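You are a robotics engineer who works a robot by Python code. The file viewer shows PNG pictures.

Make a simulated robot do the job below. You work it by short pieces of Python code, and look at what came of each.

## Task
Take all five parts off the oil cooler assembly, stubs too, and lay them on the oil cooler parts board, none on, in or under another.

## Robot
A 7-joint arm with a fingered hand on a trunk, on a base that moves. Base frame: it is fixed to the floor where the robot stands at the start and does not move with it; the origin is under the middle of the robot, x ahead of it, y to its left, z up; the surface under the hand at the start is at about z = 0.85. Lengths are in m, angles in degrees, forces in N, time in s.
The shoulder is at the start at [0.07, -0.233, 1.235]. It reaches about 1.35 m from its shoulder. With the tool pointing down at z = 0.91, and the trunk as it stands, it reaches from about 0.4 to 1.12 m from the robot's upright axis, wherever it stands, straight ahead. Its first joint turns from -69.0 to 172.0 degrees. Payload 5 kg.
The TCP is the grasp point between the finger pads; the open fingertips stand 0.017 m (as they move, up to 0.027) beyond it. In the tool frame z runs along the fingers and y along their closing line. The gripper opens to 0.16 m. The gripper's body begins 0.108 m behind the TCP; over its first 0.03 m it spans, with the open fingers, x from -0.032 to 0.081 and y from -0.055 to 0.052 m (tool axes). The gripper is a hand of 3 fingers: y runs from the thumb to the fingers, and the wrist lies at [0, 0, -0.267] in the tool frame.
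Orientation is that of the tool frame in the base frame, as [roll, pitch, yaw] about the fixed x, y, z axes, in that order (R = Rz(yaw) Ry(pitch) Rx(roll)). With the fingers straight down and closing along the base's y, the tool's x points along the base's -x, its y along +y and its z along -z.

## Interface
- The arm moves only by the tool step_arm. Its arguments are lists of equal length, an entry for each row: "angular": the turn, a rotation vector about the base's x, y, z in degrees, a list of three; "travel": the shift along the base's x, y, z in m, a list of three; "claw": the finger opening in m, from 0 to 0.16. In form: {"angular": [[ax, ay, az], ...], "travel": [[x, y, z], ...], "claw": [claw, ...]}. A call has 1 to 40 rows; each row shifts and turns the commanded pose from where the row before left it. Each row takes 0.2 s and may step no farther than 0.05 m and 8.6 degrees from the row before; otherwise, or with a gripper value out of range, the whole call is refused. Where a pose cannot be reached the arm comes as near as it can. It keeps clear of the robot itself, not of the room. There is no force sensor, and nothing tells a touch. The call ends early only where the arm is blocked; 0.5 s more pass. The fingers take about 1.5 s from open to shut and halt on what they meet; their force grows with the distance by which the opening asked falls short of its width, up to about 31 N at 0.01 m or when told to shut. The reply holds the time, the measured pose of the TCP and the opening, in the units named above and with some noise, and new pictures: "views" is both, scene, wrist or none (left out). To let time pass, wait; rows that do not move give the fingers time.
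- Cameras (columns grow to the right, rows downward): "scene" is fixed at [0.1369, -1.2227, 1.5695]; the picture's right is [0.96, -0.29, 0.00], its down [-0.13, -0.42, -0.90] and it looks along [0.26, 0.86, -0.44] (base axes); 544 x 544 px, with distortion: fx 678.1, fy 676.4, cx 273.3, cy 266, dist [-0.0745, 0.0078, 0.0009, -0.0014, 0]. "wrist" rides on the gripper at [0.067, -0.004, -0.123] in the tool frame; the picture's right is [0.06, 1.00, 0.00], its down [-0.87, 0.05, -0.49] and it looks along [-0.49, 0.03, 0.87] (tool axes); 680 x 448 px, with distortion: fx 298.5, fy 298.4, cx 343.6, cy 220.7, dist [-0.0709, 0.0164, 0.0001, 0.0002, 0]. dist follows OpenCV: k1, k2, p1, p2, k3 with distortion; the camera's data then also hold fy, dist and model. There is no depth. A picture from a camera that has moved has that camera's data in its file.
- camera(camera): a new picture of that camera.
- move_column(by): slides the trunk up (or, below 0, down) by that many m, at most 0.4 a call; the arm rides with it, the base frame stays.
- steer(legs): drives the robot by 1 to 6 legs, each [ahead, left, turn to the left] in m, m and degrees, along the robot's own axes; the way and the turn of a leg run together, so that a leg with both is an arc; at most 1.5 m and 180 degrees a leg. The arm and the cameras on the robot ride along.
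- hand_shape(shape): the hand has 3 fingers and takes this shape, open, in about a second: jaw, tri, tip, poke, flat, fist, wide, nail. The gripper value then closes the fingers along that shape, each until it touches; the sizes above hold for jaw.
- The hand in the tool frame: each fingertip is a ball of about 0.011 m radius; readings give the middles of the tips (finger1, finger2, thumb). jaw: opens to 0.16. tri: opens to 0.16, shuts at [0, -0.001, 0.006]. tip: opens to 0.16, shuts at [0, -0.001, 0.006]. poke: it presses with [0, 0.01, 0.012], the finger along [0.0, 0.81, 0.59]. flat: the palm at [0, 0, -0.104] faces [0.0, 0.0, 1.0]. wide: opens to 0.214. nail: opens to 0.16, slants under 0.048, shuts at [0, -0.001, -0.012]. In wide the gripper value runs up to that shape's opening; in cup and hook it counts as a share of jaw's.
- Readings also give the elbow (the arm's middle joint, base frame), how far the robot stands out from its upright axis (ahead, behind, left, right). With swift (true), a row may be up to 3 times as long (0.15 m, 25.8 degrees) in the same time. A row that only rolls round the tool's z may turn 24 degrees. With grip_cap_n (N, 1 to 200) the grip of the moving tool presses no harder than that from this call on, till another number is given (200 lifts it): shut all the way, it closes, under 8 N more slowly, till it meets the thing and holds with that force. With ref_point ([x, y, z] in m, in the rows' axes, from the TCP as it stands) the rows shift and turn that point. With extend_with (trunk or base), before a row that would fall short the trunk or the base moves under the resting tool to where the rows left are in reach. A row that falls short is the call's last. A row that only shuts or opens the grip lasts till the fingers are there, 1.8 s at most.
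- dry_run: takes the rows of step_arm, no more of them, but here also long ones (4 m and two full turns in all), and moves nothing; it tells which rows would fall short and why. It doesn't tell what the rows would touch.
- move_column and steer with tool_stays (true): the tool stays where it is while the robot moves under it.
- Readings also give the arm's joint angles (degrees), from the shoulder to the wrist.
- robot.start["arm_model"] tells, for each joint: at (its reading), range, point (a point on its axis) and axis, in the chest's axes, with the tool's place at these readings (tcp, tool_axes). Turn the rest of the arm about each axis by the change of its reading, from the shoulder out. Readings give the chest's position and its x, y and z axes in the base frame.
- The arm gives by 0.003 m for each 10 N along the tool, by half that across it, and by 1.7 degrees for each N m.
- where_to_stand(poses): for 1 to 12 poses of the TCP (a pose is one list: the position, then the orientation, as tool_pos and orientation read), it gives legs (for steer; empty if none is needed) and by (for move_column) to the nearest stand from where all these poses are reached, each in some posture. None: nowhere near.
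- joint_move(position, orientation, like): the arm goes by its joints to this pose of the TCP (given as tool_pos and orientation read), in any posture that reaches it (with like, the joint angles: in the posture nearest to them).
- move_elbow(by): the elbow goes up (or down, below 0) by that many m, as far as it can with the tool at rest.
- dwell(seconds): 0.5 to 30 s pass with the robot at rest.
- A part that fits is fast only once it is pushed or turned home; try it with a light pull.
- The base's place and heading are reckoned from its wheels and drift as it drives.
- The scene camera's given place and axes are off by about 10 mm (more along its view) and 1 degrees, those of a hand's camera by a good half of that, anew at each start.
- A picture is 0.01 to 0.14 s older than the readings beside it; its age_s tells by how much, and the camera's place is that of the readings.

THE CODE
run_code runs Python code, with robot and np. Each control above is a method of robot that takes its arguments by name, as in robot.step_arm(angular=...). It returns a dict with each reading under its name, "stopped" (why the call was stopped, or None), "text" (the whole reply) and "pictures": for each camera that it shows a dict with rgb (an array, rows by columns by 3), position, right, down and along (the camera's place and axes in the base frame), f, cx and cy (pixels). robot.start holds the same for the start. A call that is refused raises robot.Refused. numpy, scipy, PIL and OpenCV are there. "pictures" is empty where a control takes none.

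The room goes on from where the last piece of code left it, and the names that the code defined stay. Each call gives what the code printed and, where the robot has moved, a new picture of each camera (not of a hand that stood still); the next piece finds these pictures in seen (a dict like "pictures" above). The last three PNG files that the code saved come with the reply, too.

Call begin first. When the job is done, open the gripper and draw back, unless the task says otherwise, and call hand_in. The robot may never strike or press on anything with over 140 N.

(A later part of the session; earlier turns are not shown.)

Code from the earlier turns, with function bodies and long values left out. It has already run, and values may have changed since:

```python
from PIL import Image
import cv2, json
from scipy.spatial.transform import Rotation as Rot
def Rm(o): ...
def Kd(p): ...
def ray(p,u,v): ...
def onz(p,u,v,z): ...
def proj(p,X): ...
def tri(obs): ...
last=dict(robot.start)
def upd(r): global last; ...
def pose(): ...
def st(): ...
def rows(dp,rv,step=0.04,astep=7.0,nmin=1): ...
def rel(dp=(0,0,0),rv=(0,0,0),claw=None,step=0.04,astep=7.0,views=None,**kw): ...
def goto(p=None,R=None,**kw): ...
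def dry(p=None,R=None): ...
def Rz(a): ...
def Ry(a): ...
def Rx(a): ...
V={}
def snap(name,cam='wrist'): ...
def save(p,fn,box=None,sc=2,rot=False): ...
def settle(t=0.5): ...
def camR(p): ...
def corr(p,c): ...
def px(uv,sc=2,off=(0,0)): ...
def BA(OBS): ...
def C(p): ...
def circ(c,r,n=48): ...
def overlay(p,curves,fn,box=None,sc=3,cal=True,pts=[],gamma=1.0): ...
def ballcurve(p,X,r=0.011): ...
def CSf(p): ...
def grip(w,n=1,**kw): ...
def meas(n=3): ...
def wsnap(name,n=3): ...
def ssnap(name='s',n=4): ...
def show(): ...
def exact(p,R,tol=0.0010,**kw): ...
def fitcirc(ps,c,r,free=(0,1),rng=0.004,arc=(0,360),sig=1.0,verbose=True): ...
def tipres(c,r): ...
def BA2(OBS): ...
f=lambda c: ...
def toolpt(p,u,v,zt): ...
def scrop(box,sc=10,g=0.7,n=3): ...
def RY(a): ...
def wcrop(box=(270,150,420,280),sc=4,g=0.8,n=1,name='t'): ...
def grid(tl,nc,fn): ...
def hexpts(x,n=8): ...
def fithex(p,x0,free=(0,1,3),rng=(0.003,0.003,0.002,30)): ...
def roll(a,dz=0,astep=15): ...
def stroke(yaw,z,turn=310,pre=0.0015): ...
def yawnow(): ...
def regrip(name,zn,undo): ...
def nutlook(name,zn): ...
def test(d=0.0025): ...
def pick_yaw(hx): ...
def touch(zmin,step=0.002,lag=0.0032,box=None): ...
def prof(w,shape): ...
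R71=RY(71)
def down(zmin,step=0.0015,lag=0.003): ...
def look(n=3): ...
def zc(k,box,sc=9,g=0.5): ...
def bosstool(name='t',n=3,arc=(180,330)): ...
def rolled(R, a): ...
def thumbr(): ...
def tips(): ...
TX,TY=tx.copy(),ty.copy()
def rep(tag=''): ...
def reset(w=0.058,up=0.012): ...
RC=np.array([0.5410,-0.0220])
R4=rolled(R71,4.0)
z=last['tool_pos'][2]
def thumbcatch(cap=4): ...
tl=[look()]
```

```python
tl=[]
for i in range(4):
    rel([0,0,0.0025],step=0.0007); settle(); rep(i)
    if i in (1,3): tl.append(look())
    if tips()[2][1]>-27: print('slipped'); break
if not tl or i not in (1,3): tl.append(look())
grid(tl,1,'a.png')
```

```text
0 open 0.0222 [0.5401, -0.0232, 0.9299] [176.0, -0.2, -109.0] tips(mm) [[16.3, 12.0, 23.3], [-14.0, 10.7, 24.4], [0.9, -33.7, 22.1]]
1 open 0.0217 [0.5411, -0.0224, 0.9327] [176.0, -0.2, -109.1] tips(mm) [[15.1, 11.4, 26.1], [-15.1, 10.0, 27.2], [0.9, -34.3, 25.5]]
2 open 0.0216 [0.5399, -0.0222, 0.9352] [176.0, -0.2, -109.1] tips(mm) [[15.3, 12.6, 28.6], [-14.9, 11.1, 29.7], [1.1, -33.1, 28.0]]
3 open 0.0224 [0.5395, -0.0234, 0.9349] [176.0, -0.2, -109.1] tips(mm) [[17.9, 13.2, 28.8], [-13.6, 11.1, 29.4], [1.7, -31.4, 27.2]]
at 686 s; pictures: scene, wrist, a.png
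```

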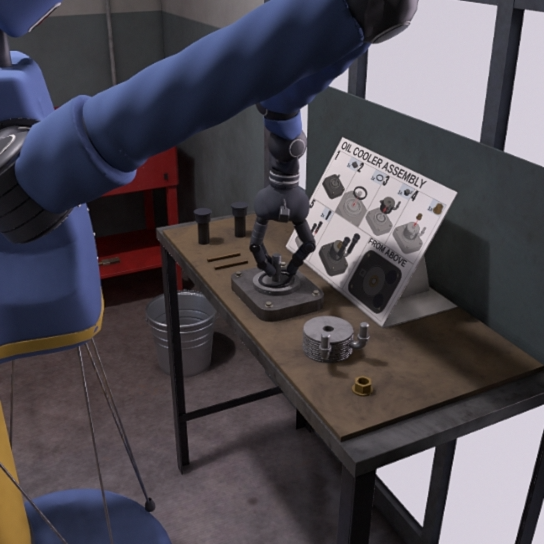

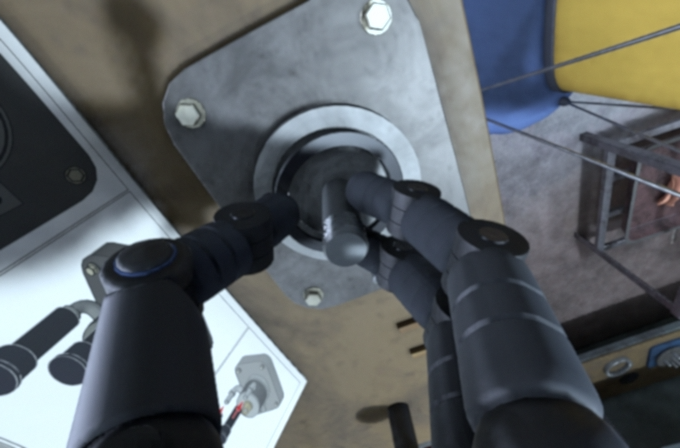

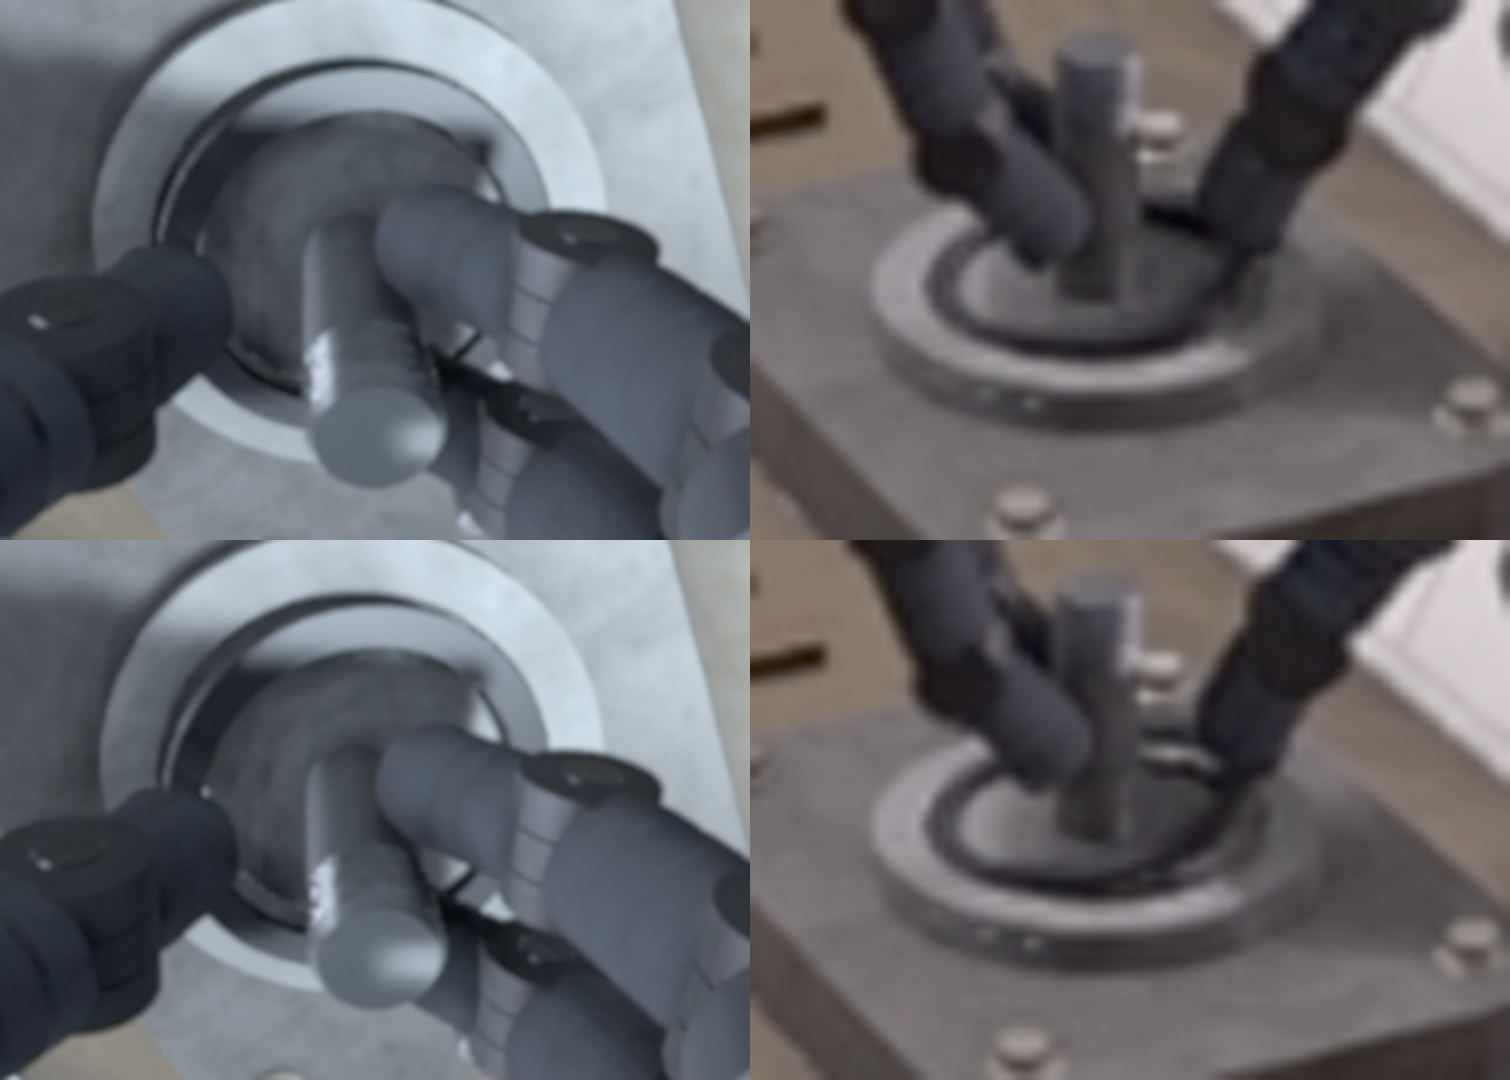

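```python
tl=[]
def look2(n=3):
    a=wcrop((220,100,470,290),sc=3,n=n,g=0.7); b=scrop((240,240,320,300),sc=9,n=n)
    return np.hstack([a,cv2.resize(b,(760,570))])
prev=tips()[2][1]
for i in range(4):
    rel([0,0,0.003],step=0.0007); settle(); rep(i)
    cur=tips()[2][1]
    if i in (1,3): tl.append(look2())
    if cur>-21: print('thumb at pipe'); break
if not tl or i not in (1,3): tl.append(look2())
grid(tl,1,'a.png')
```

```text
0 open 0.0227 [0.5399, -0.0228, 0.9384] [176.0, -0.2, -109.1] tips(mm) [[16.2, 11.6, 33.1], [-14.2, 10.2, 33.2], [1.0, -31.6, 30.7]]
1 open 0.0225 [0.5395, -0.0213, 0.9433] [175.9, -0.2, -109.1] tips(mm) [[14.9, 12.5, 38.0], [-15.5, 11.1, 38.1], [-1.0, -30.5, 37.1]]
2 open 0.0212 [0.5397, -0.0222, 0.9454] [175.9, -0.2, -109.1] tips(mm) [[15.7, 12.0, 40.1], [-14.3, 10.9, 41.1], [0.5, -30.6, 37.9]]
3 open 0.0208 [0.5402, -0.022, 0.9482] [175.9, -0.2, -109.1] tips(mm) [[15.4, 11.6, 42.9], [-14.3, 10.0, 42.7], [0.3, -31.1, 41.9]]
at 695 s; pictures: scene, wrist, a.png
```

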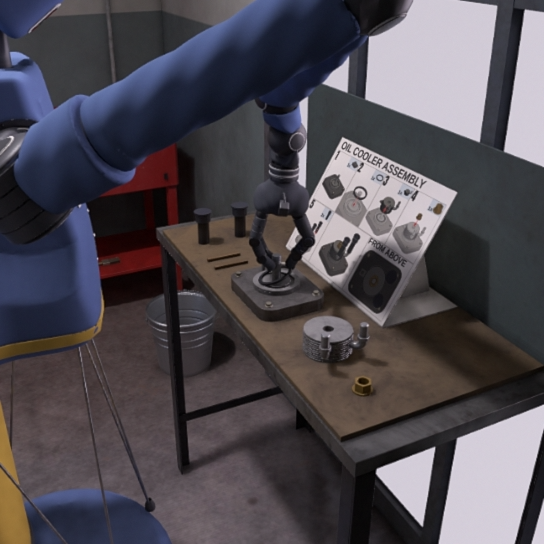

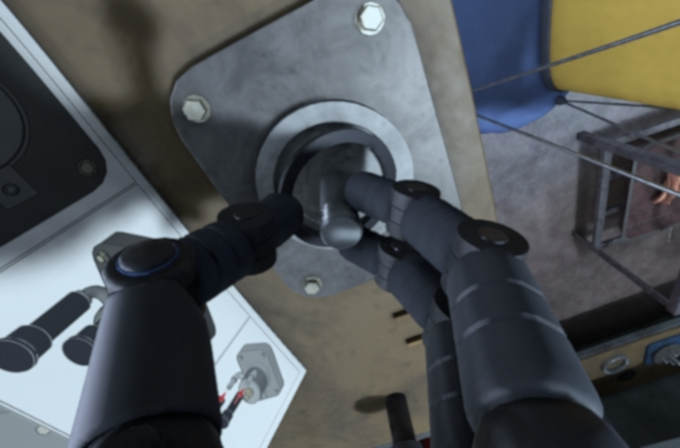

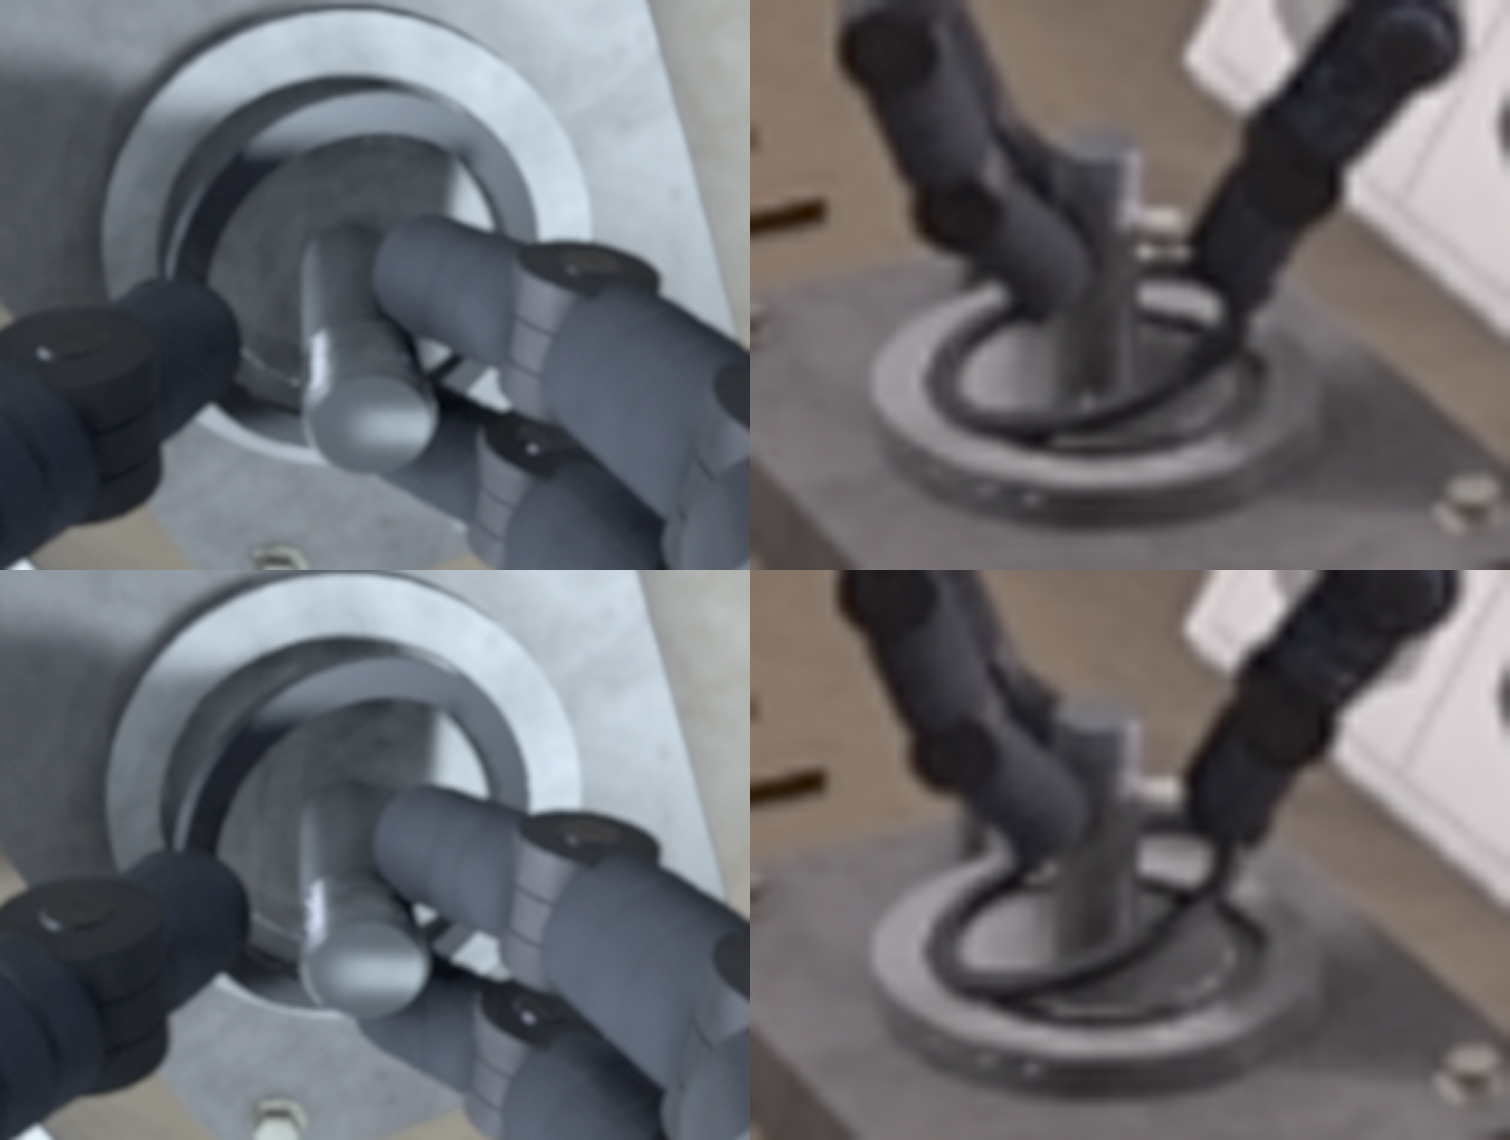

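```python
p=wsnap('r7',10)
overlay(p,[],'a.png',box=(245,95,435,270),sc=7,gamma=0.5)
Image.fromarray(scrop((248,255,308,300),sc=22,n=16,g=0.6)).save('b.png')
rep()
```

```text
open 0.0208 [0.5402, -0.022, 0.9482] [175.9, -0.2, -109.1] tips(mm) [[15.4, 11.6, 42.9], [-14.3, 10.0, 42.7], [0.3, -31.1, 41.9]]
at 699 s; pictures: a.png, b.png
```

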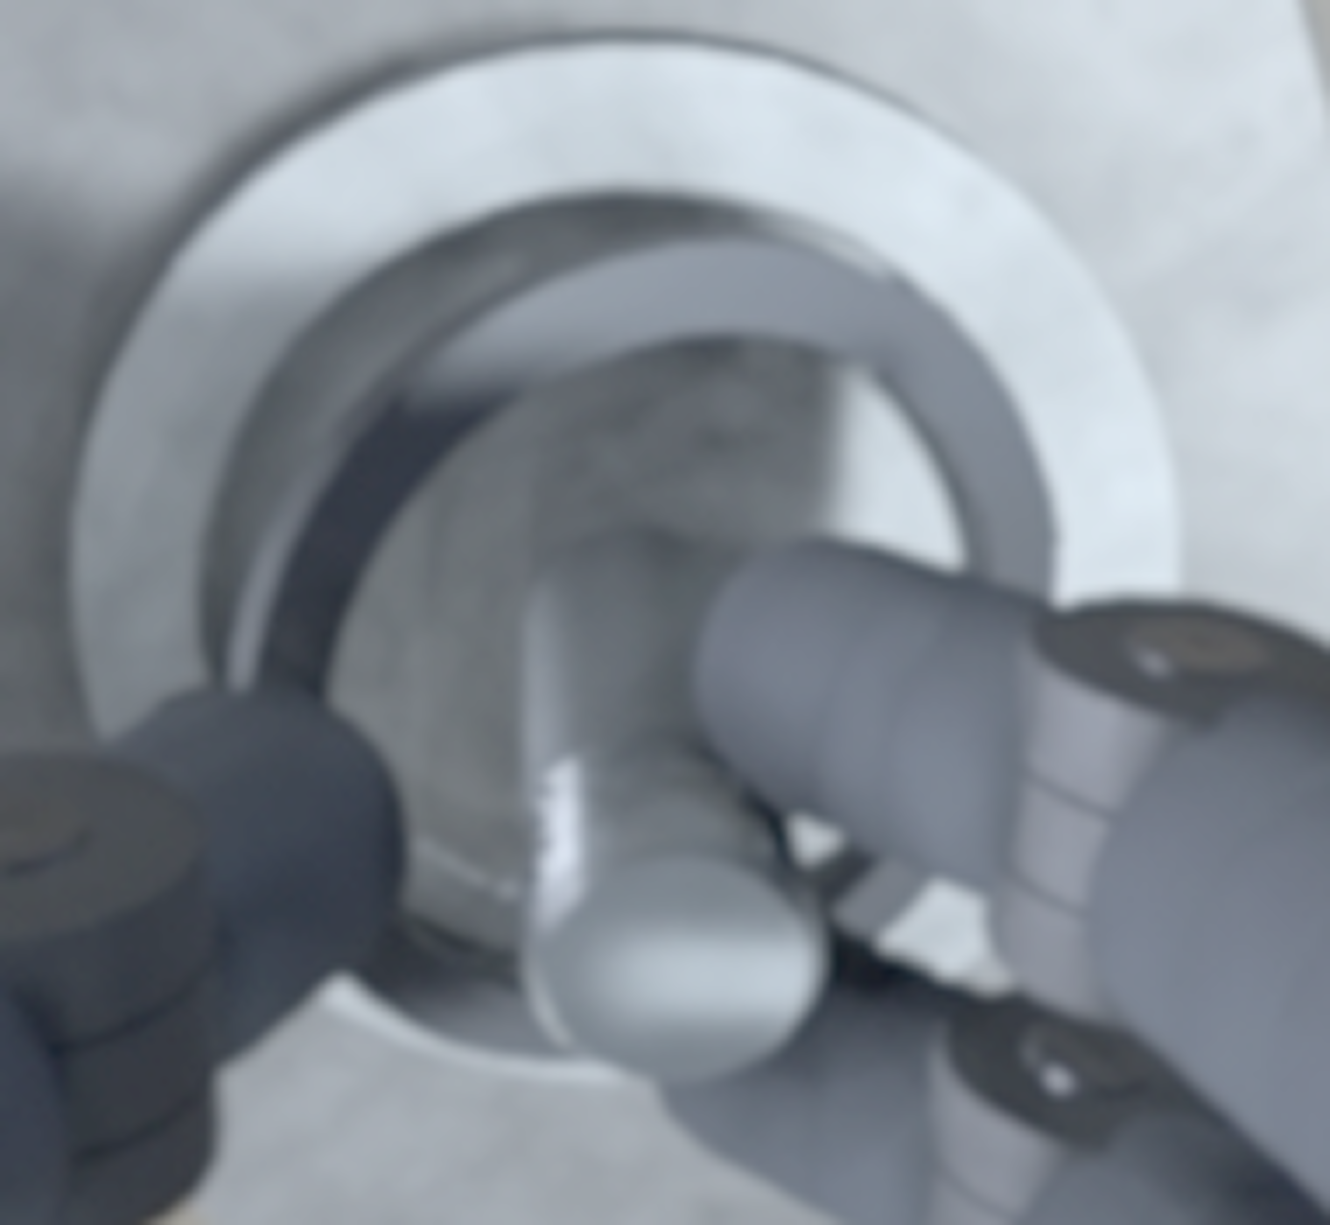

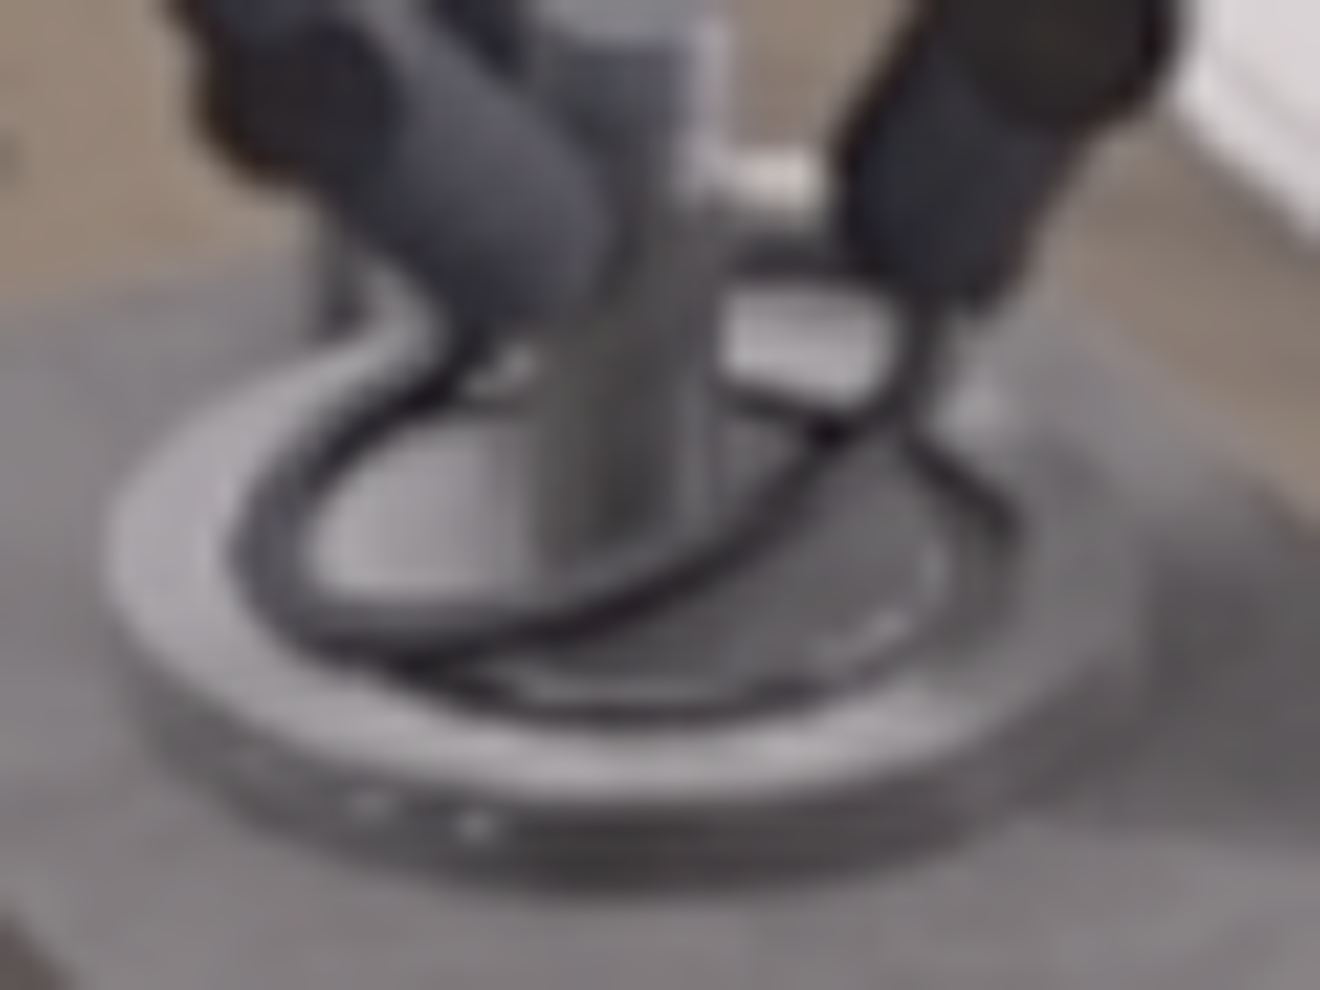

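```python
def rep(tag=''): print(tag,'open',last['opening'],last['tool_pos'],last['orientation'],'tips',tips(),'tool y',[f[1] for f in last['fingertips']])
tl=[]
for i in range(2):
    rel(0.0025*TY,step=0.0007); settle(); rep(i)
tl.append(look2())
grip(0.040,grip_cap_n=4); rep('opened'); settle(1.0); rep()
tl.append(look2()); grid(tl,1,'a.png')
```

```text
0 open 0.0207 [0.5386, -0.0204, 0.9493] [176.0, -0.3, -109.1] tips [[13.5, 13.1, 43.5], [-15.4, 11.8, 44.6], [-0.8, -27.8, 42.3]] tool y [0.0098, 0.0087, -0.031]
1 open 0.0207 [0.5363, -0.0214, 0.9491] [176.3, -0.3, -109.3] tips [[16.5, 14.0, 43.3], [-14.0, 12.1, 44.5], [1.0, -29.1, 41.5]] tool y [0.0089, 0.0072, -0.0342]
opened open 0.0403 [0.5361, -0.021, 0.9488] [176.2, -0.2, -109.1] tips [[15.4, 36.1, 43.0], [-14.5, 35.0, 43.3], [0.5, -28.8, 41.1]] tool y [0.0307, 0.0296, -0.0342]
 open 0.0405 [0.5378, -0.0201, 0.9481] [176.3, -0.3, -109.2] tips [[14.0, 34.8, 42.3], [-15.9, 33.6, 42.5], [-0.0, -28.9, 40.8]] tool y [0.0307, 0.0296, -0.033]
at 706 s; pictures: scene, wrist, a.png
```

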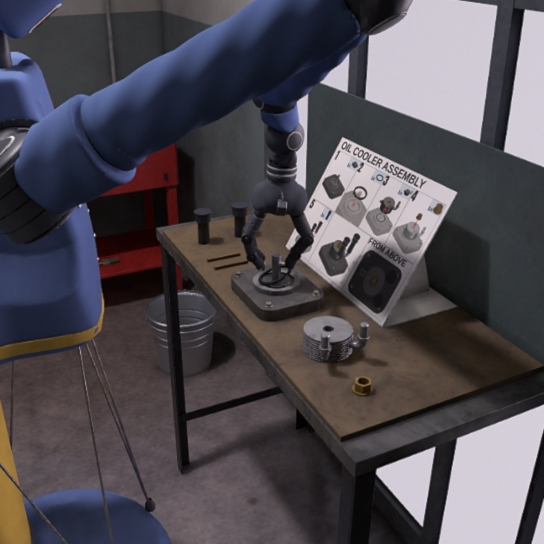

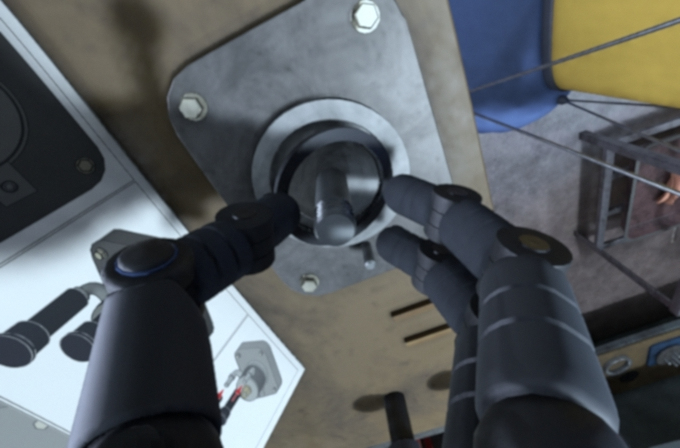

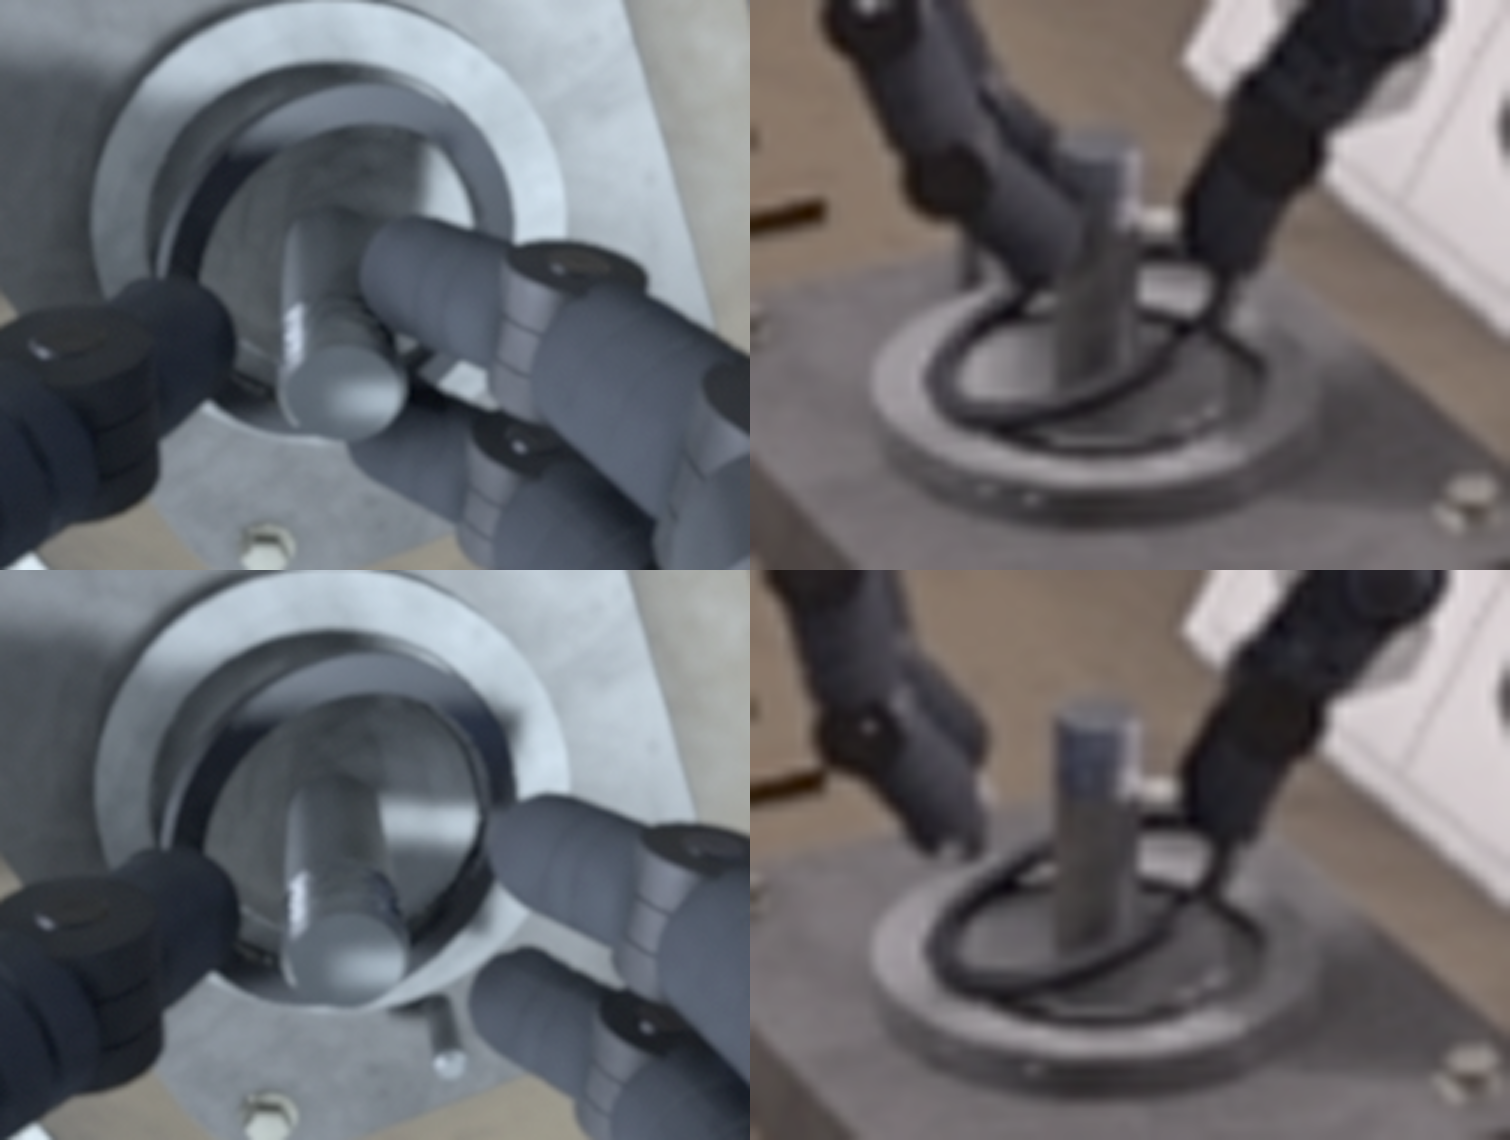

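```python
print(pose())
```

```text
(array([ 0.5378, -0.0201,  0.9481]), array([[-0.3289, -0.9423, -0.0627],
       [-0.9444,  0.3285,  0.0163],
       [ 0.0052,  0.0645, -0.9979]]))
at 706 s; pictures: none, as the robot has not moved
```

```python
im=look2(4); Image.fromarray(im).save('a.png')
p=wsnap('t',3); Image.fromarray(cv2.resize(p['rgb'],None,fx=2,fy=2,interpolation=cv2.INTER_CUBIC)).save('b.png')
q=ssnap(n=3); Image.fromarray(cv2.resize(q['rgb'],None,fx=2,fy=2,interpolation=cv2.INTER_CUBIC)).save('c.png')
rep('now')
```

```text
now open 0.0405 [0.5378, -0.0201, 0.9481] [176.3, -0.3, -109.2] tips [[14.0, 34.8, 42.3], [-15.9, 33.6, 42.5], [-0.0, -28.9, 40.8]] tool y [0.0307, 0.0296, -0.033]
at 706 s; pictures: a.png, b.png, c.png
```

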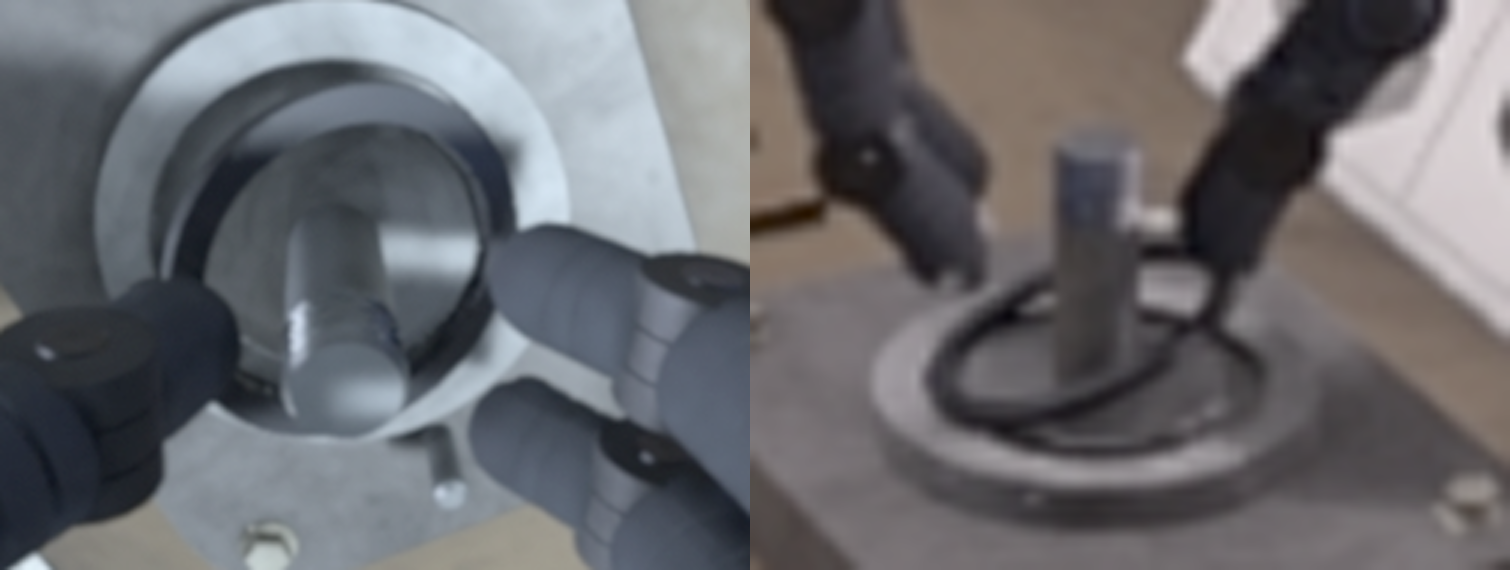

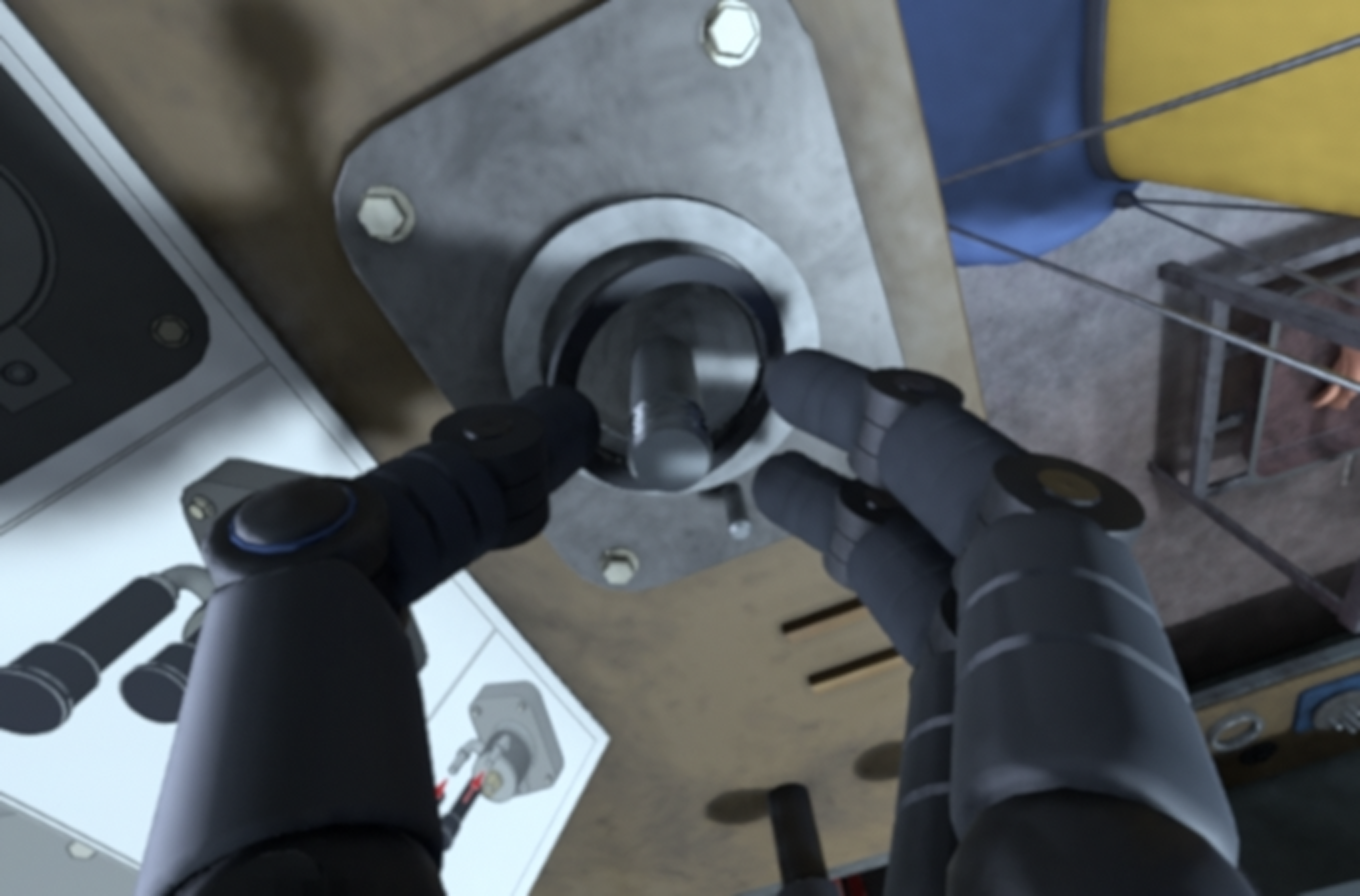

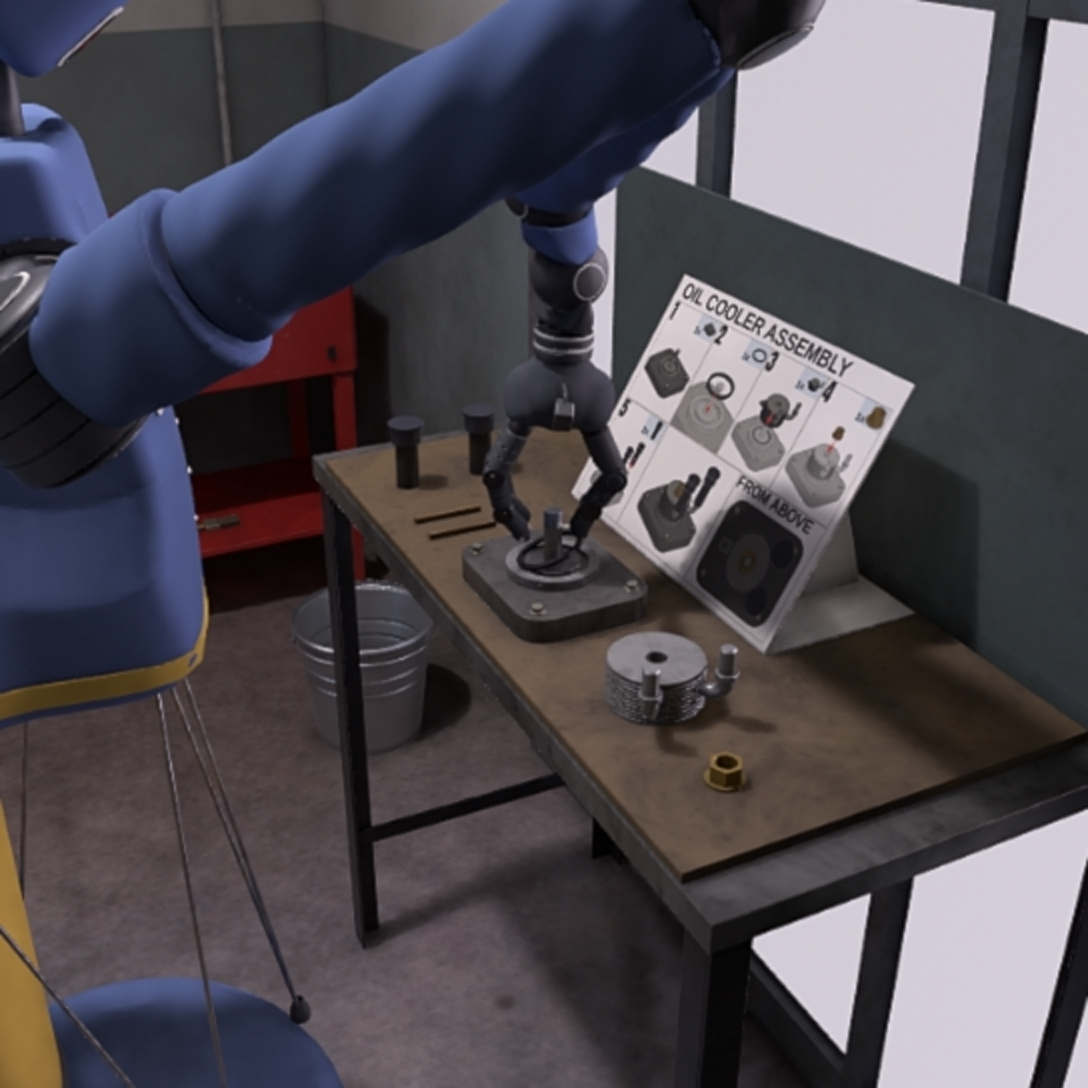

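```python
b=bosstool(n=4,arc=(180,330))
p=V['t']
def ringmodel(th,al,c=RC,back=0.0,zg=0.8965):
    # al: azimuth of hinge measured from +TY toward +TX (deg)
    d=np.cos(np.radians(al))*TY+np.sin(np.radians(al))*TX
    s=np.cross(d,[0,0,1.])
    u=-d*np.cos(np.radians(th))+np.array([0,0,1.])*np.sin(np.radians(th))
    n=d*np.sin(np.radians(th))+np.array([0,0,1.])*np.cos(np.radians(th))
    h=np.r_[c[:2],zg]+d*(0.039-0.004*np.sin(np.radians(th))-back)
    cen=h+u*0.0382
    return cen,u,s,n
def ringcurves(m,n_=64):
    cen,u,s,n=m; a=np.linspace(0,2*np.pi,n_+1)[:,None]
    e=np.cos(a)*u+np.sin(a)*s
    return [cen+n*0.004+0.0382*e,cen+n*0.004+0.031*e,cen+0.0382*e]
m=ringmodel(22,0,b)
overlay(p,ringcurves(m)+[circ(b[:3],0.0506),circ(b[:3],0.039)],'a.png',box=(240,90,430,260),sc=7,gamma=0.6)
Image.fromarray(wcrop((240,90,430,260),sc=7,g=0.5,n=6)).save('b.png')
print(TX,TY,last['joints'] if 'joints' in last else last.keys())
```

```text
boss [ 0.5412 -0.0221  0.9005] in tool [ 0.0005 -0.0069  0.0473]
[-0.3256 -0.9455  0.    ] [-0.9455  0.3256  0.    ] dict_keys(['stopped', 'text', 'clock', 'tool_pos', 'orientation', 'opening', 'shape', 'fingertips', 'joint angles', 'elbow', 'trunk travel left (down, up)', 'robot x, y, heading', 'stands out', 'chest position', 'chest axes', 'pictures'])
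at 706 s; pictures: a.png, b.png
```

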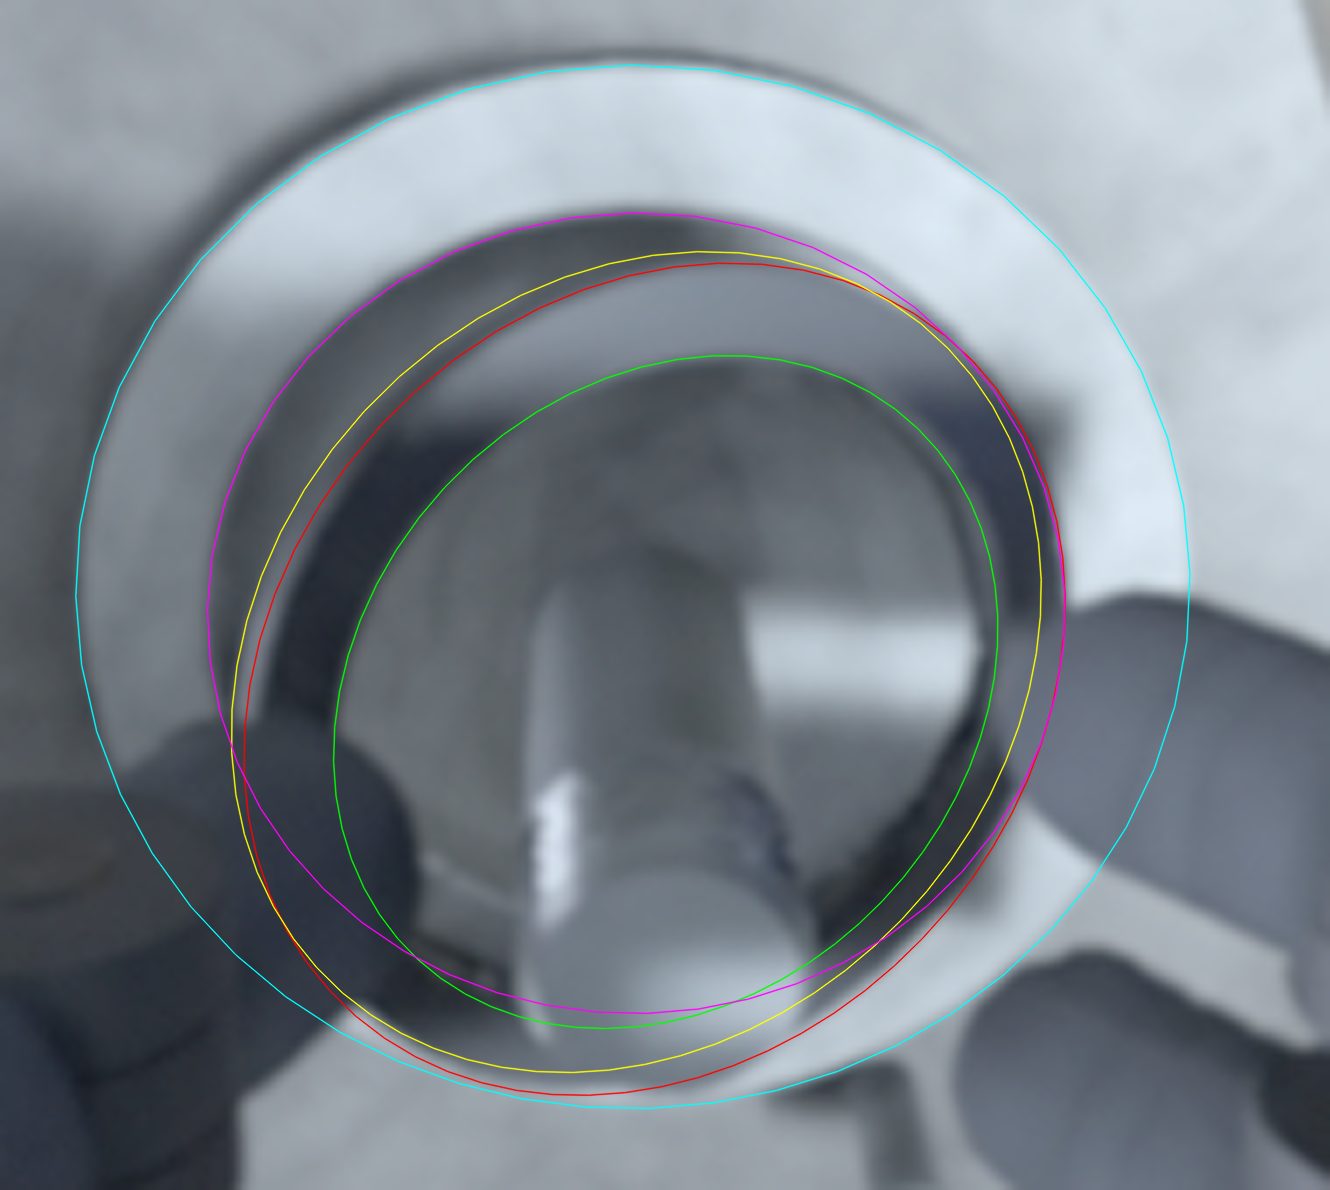

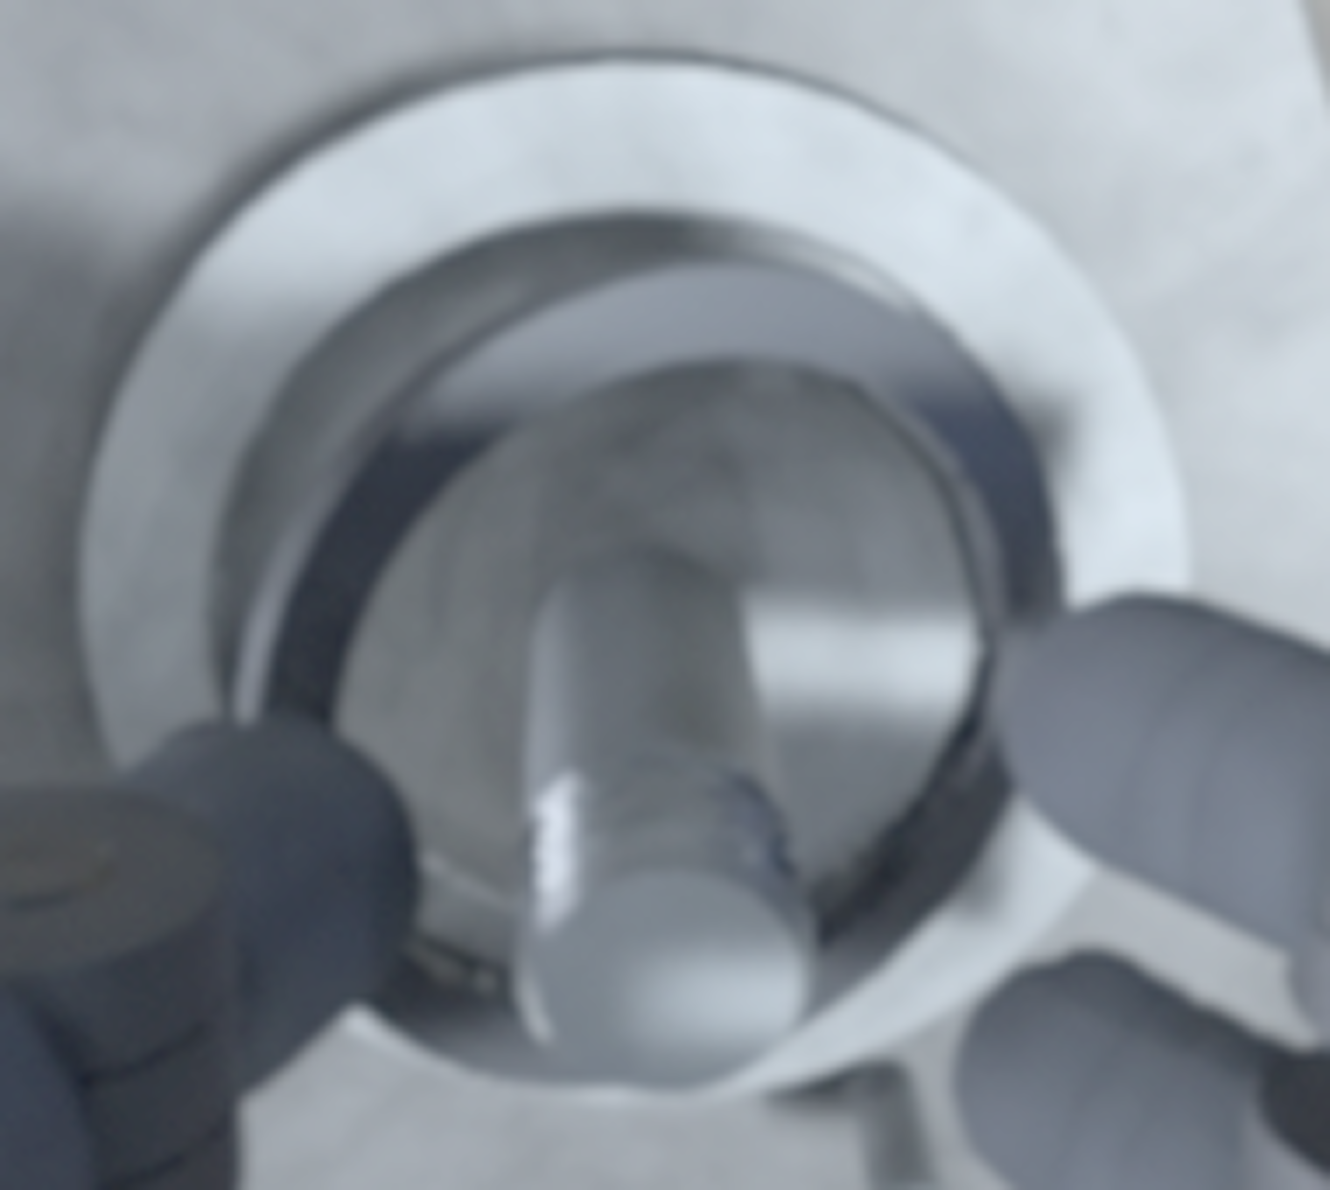

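```python
RC=np.array([0.5411,-0.0221])
def bf(P): P=np.atleast_2d(P); return np.round(np.c_[(P[:,:2]-RC)@TX[:2],(P[:,:2]-RC)@TY[:2],P[:,2]-0.9005]*1000,1)
def nails(tp=None,tR=None,F=None):
    if tp is None: tp,tR=pose()
    F=np.array(last['fingertips']) if F is None else np.array(F)
    N=F+np.array([[0,0.0005,0.014],[0,0.0005,0.014],[0,-0.0045,0.0135]])
    return tp+N@tR.T, tp+F@tR.T
tp,tR=pose(); F=np.array(last['fingertips']); print(F)
N,B=nails(); print('nails',bf(N).tolist())
def Rtarget(psi,roll,pitch=0):
    y=np.cos(np.radians(psi))*TY+np.sin(np.radians(psi))*TX; x=np.cos(np.radians(psi))*TX-np.sin(np.radians(psi))*TY
    R=np.c_[x,y,np.cross(x,y)]
    R=rolled(R,-roll) if roll else R
    if pitch:
        for s_ in (1,-1):
            R2=Rot.from_rotvec(s_*pitch*R[:,1],degrees=True).as_matrix()@R
            if R2[2,0]*pitch>0: R=R2;break
    return R
corner=N[2]-0.005*tR[:,0]
for psi in (20,25,30,35):
    for ty in (-0.036,):
        F2=F.copy(); F2[2,1]=ty; F2[:2,1]=0.0325
        best=None
        for roll in np.arange(10,35,0.25):
            R=Rtarget(psi,roll,2)
            ct=F2[2]+[-0.005,-0.0045,0.0135]
            p=corner-R@ct
            N2,B2=nails(p,R,F2)
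            if N2[1,2]<0.9005: break
        e=[N2[1]-0.0065*R[:,0],N2[1]+0.0065*R[:,0],N2[0]-0.0065*R[:,0]]
        E=bf(np.array(e))
        print(psi,'roll',roll,'p',p,'f2 edges/f1 edge r',np.hypot(E[:,0],E[:,1]).round(1),'phi',np.degrees(np.arctan2(E[:,0],E[:,1])).round(0),'balls',bf(B2).tolist(),'thumb-pipe',np.hypot(*bf(B2)[2,:2]).round(1))
R=Rtarget(30,22,2); print(dry(p,R))
print(last['joint angles'])
```

```text
[[ 0.0148  0.0307  0.0079]
 [-0.0151  0.0296  0.0074]
 [ 0.0006 -0.033   0.0052]]
nails [[14.0, 36.4, 27.8], [-15.9, 35.1, 28.1], [0.0, -32.4, 26.5]]
20 roll 18.75 p [ 0.5291 -0.0325  0.9318] f2 edges/f1 edge r [37.9 36.6 41.3] phi [ 4. 24. 48.] balls [[37.6, 29.5, 13.9], [9.4, 39.6, 13.4], [2.2, -25.9, 38.0]] thumb-pipe 26.0
25 roll 18.75 p [ 0.5296 -0.0363  0.9318] f2 edges/f1 edge r [37.9 37.5 43.2] phi [13. 33. 56.] balls [[42.8, 25.6, 13.9], [15.7, 38.1, 13.4], [2.8, -26.5, 38.0]] thumb-pipe 26.6
30 roll 18.75 p [ 0.5305 -0.0401  0.9318] f2 edges/f1 edge r [38.3 38.9 45.4] phi [22. 42. 63.] balls [[47.7, 21.2, 13.9], [21.7, 36.0, 13.4], [3.3, -27.2, 38.0]] thumb-pipe 27.4
35 roll 18.75 p [ 0.5318 -0.0438  0.9318] f2 edges/f1 edge r [39.2 40.7 47.8] phi [31. 50. 70.] balls [[52.2, 16.4, 13.9], [27.6, 33.4, 13.4], [3.7, -28.0, 38.0]] thumb-pipe 28.2
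every row is in reach
fingertips at the last pose, as now bent (base frame): [[0.506, -0.064, 0.915], [0.501, -0.034, 0.915], [0.561, -0.038, 0.94]]
[124.1, 20.7, -119.7, 129.5, -55.9, 17.6, 34.3]
at 706 s; pictures: scene, wrist
```

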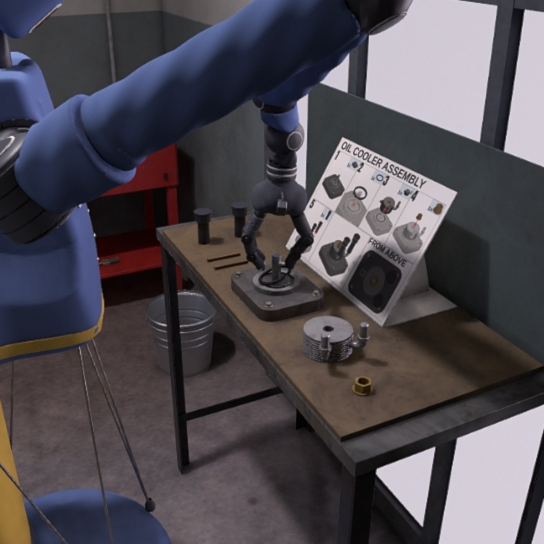

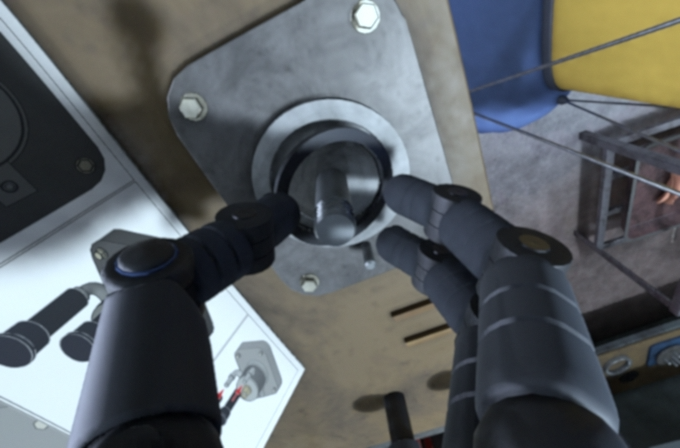

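```python
def nrep(tag=''):
    N,B=nails(); print(tag,'open',last['opening'],last['tool_pos'],last['orientation'],'nails',bf(N).tolist(),'tool y',[f[1] for f in last['fingertips']], 'stopped',last.get('stopped'))
def cornerref(dx=-0.005):
    tp,tR=pose(); N,B=nails(); return (N[2]+dx*tR[:,0]-tp).tolist()
rel(0.004*TY,step=0.0005); settle(); nrep('pushed')
t1=look2(2)
# sign of yaw: TY toward TX
sg=np.sign(np.cross(TY,TX)[2]); print(sg)
rel(rv=[0,0,sg*16],astep=1.0,ref_point=cornerref()); settle(); nrep('yaw16')
t2=look2(2)
Image.fromarray(np.vstack([t1,t2])).save('a.png')
```

```text
pushed open 0.0403 [0.5363, -0.0196, 0.9512] [176.8, -0.2, -109.2] nails [[14.0, 37.8, 30.6], [-15.9, 36.5, 31.0], [-1.2, -31.2, 30.9]] tool y [0.0307, 0.0296, -0.0331] stopped None
1.0
yaw16 open 0.0399 [0.5343, -0.0299, 0.9525] [176.8, 0.1, -93.6] nails [[32.4, 31.2, 31.8], [3.3, 38.0, 32.3], [0.5, -31.4, 30.3]] tool y [0.0307, 0.0296, -0.0331] stopped None
at 713 s; pictures: scene, wrist, a.png
```

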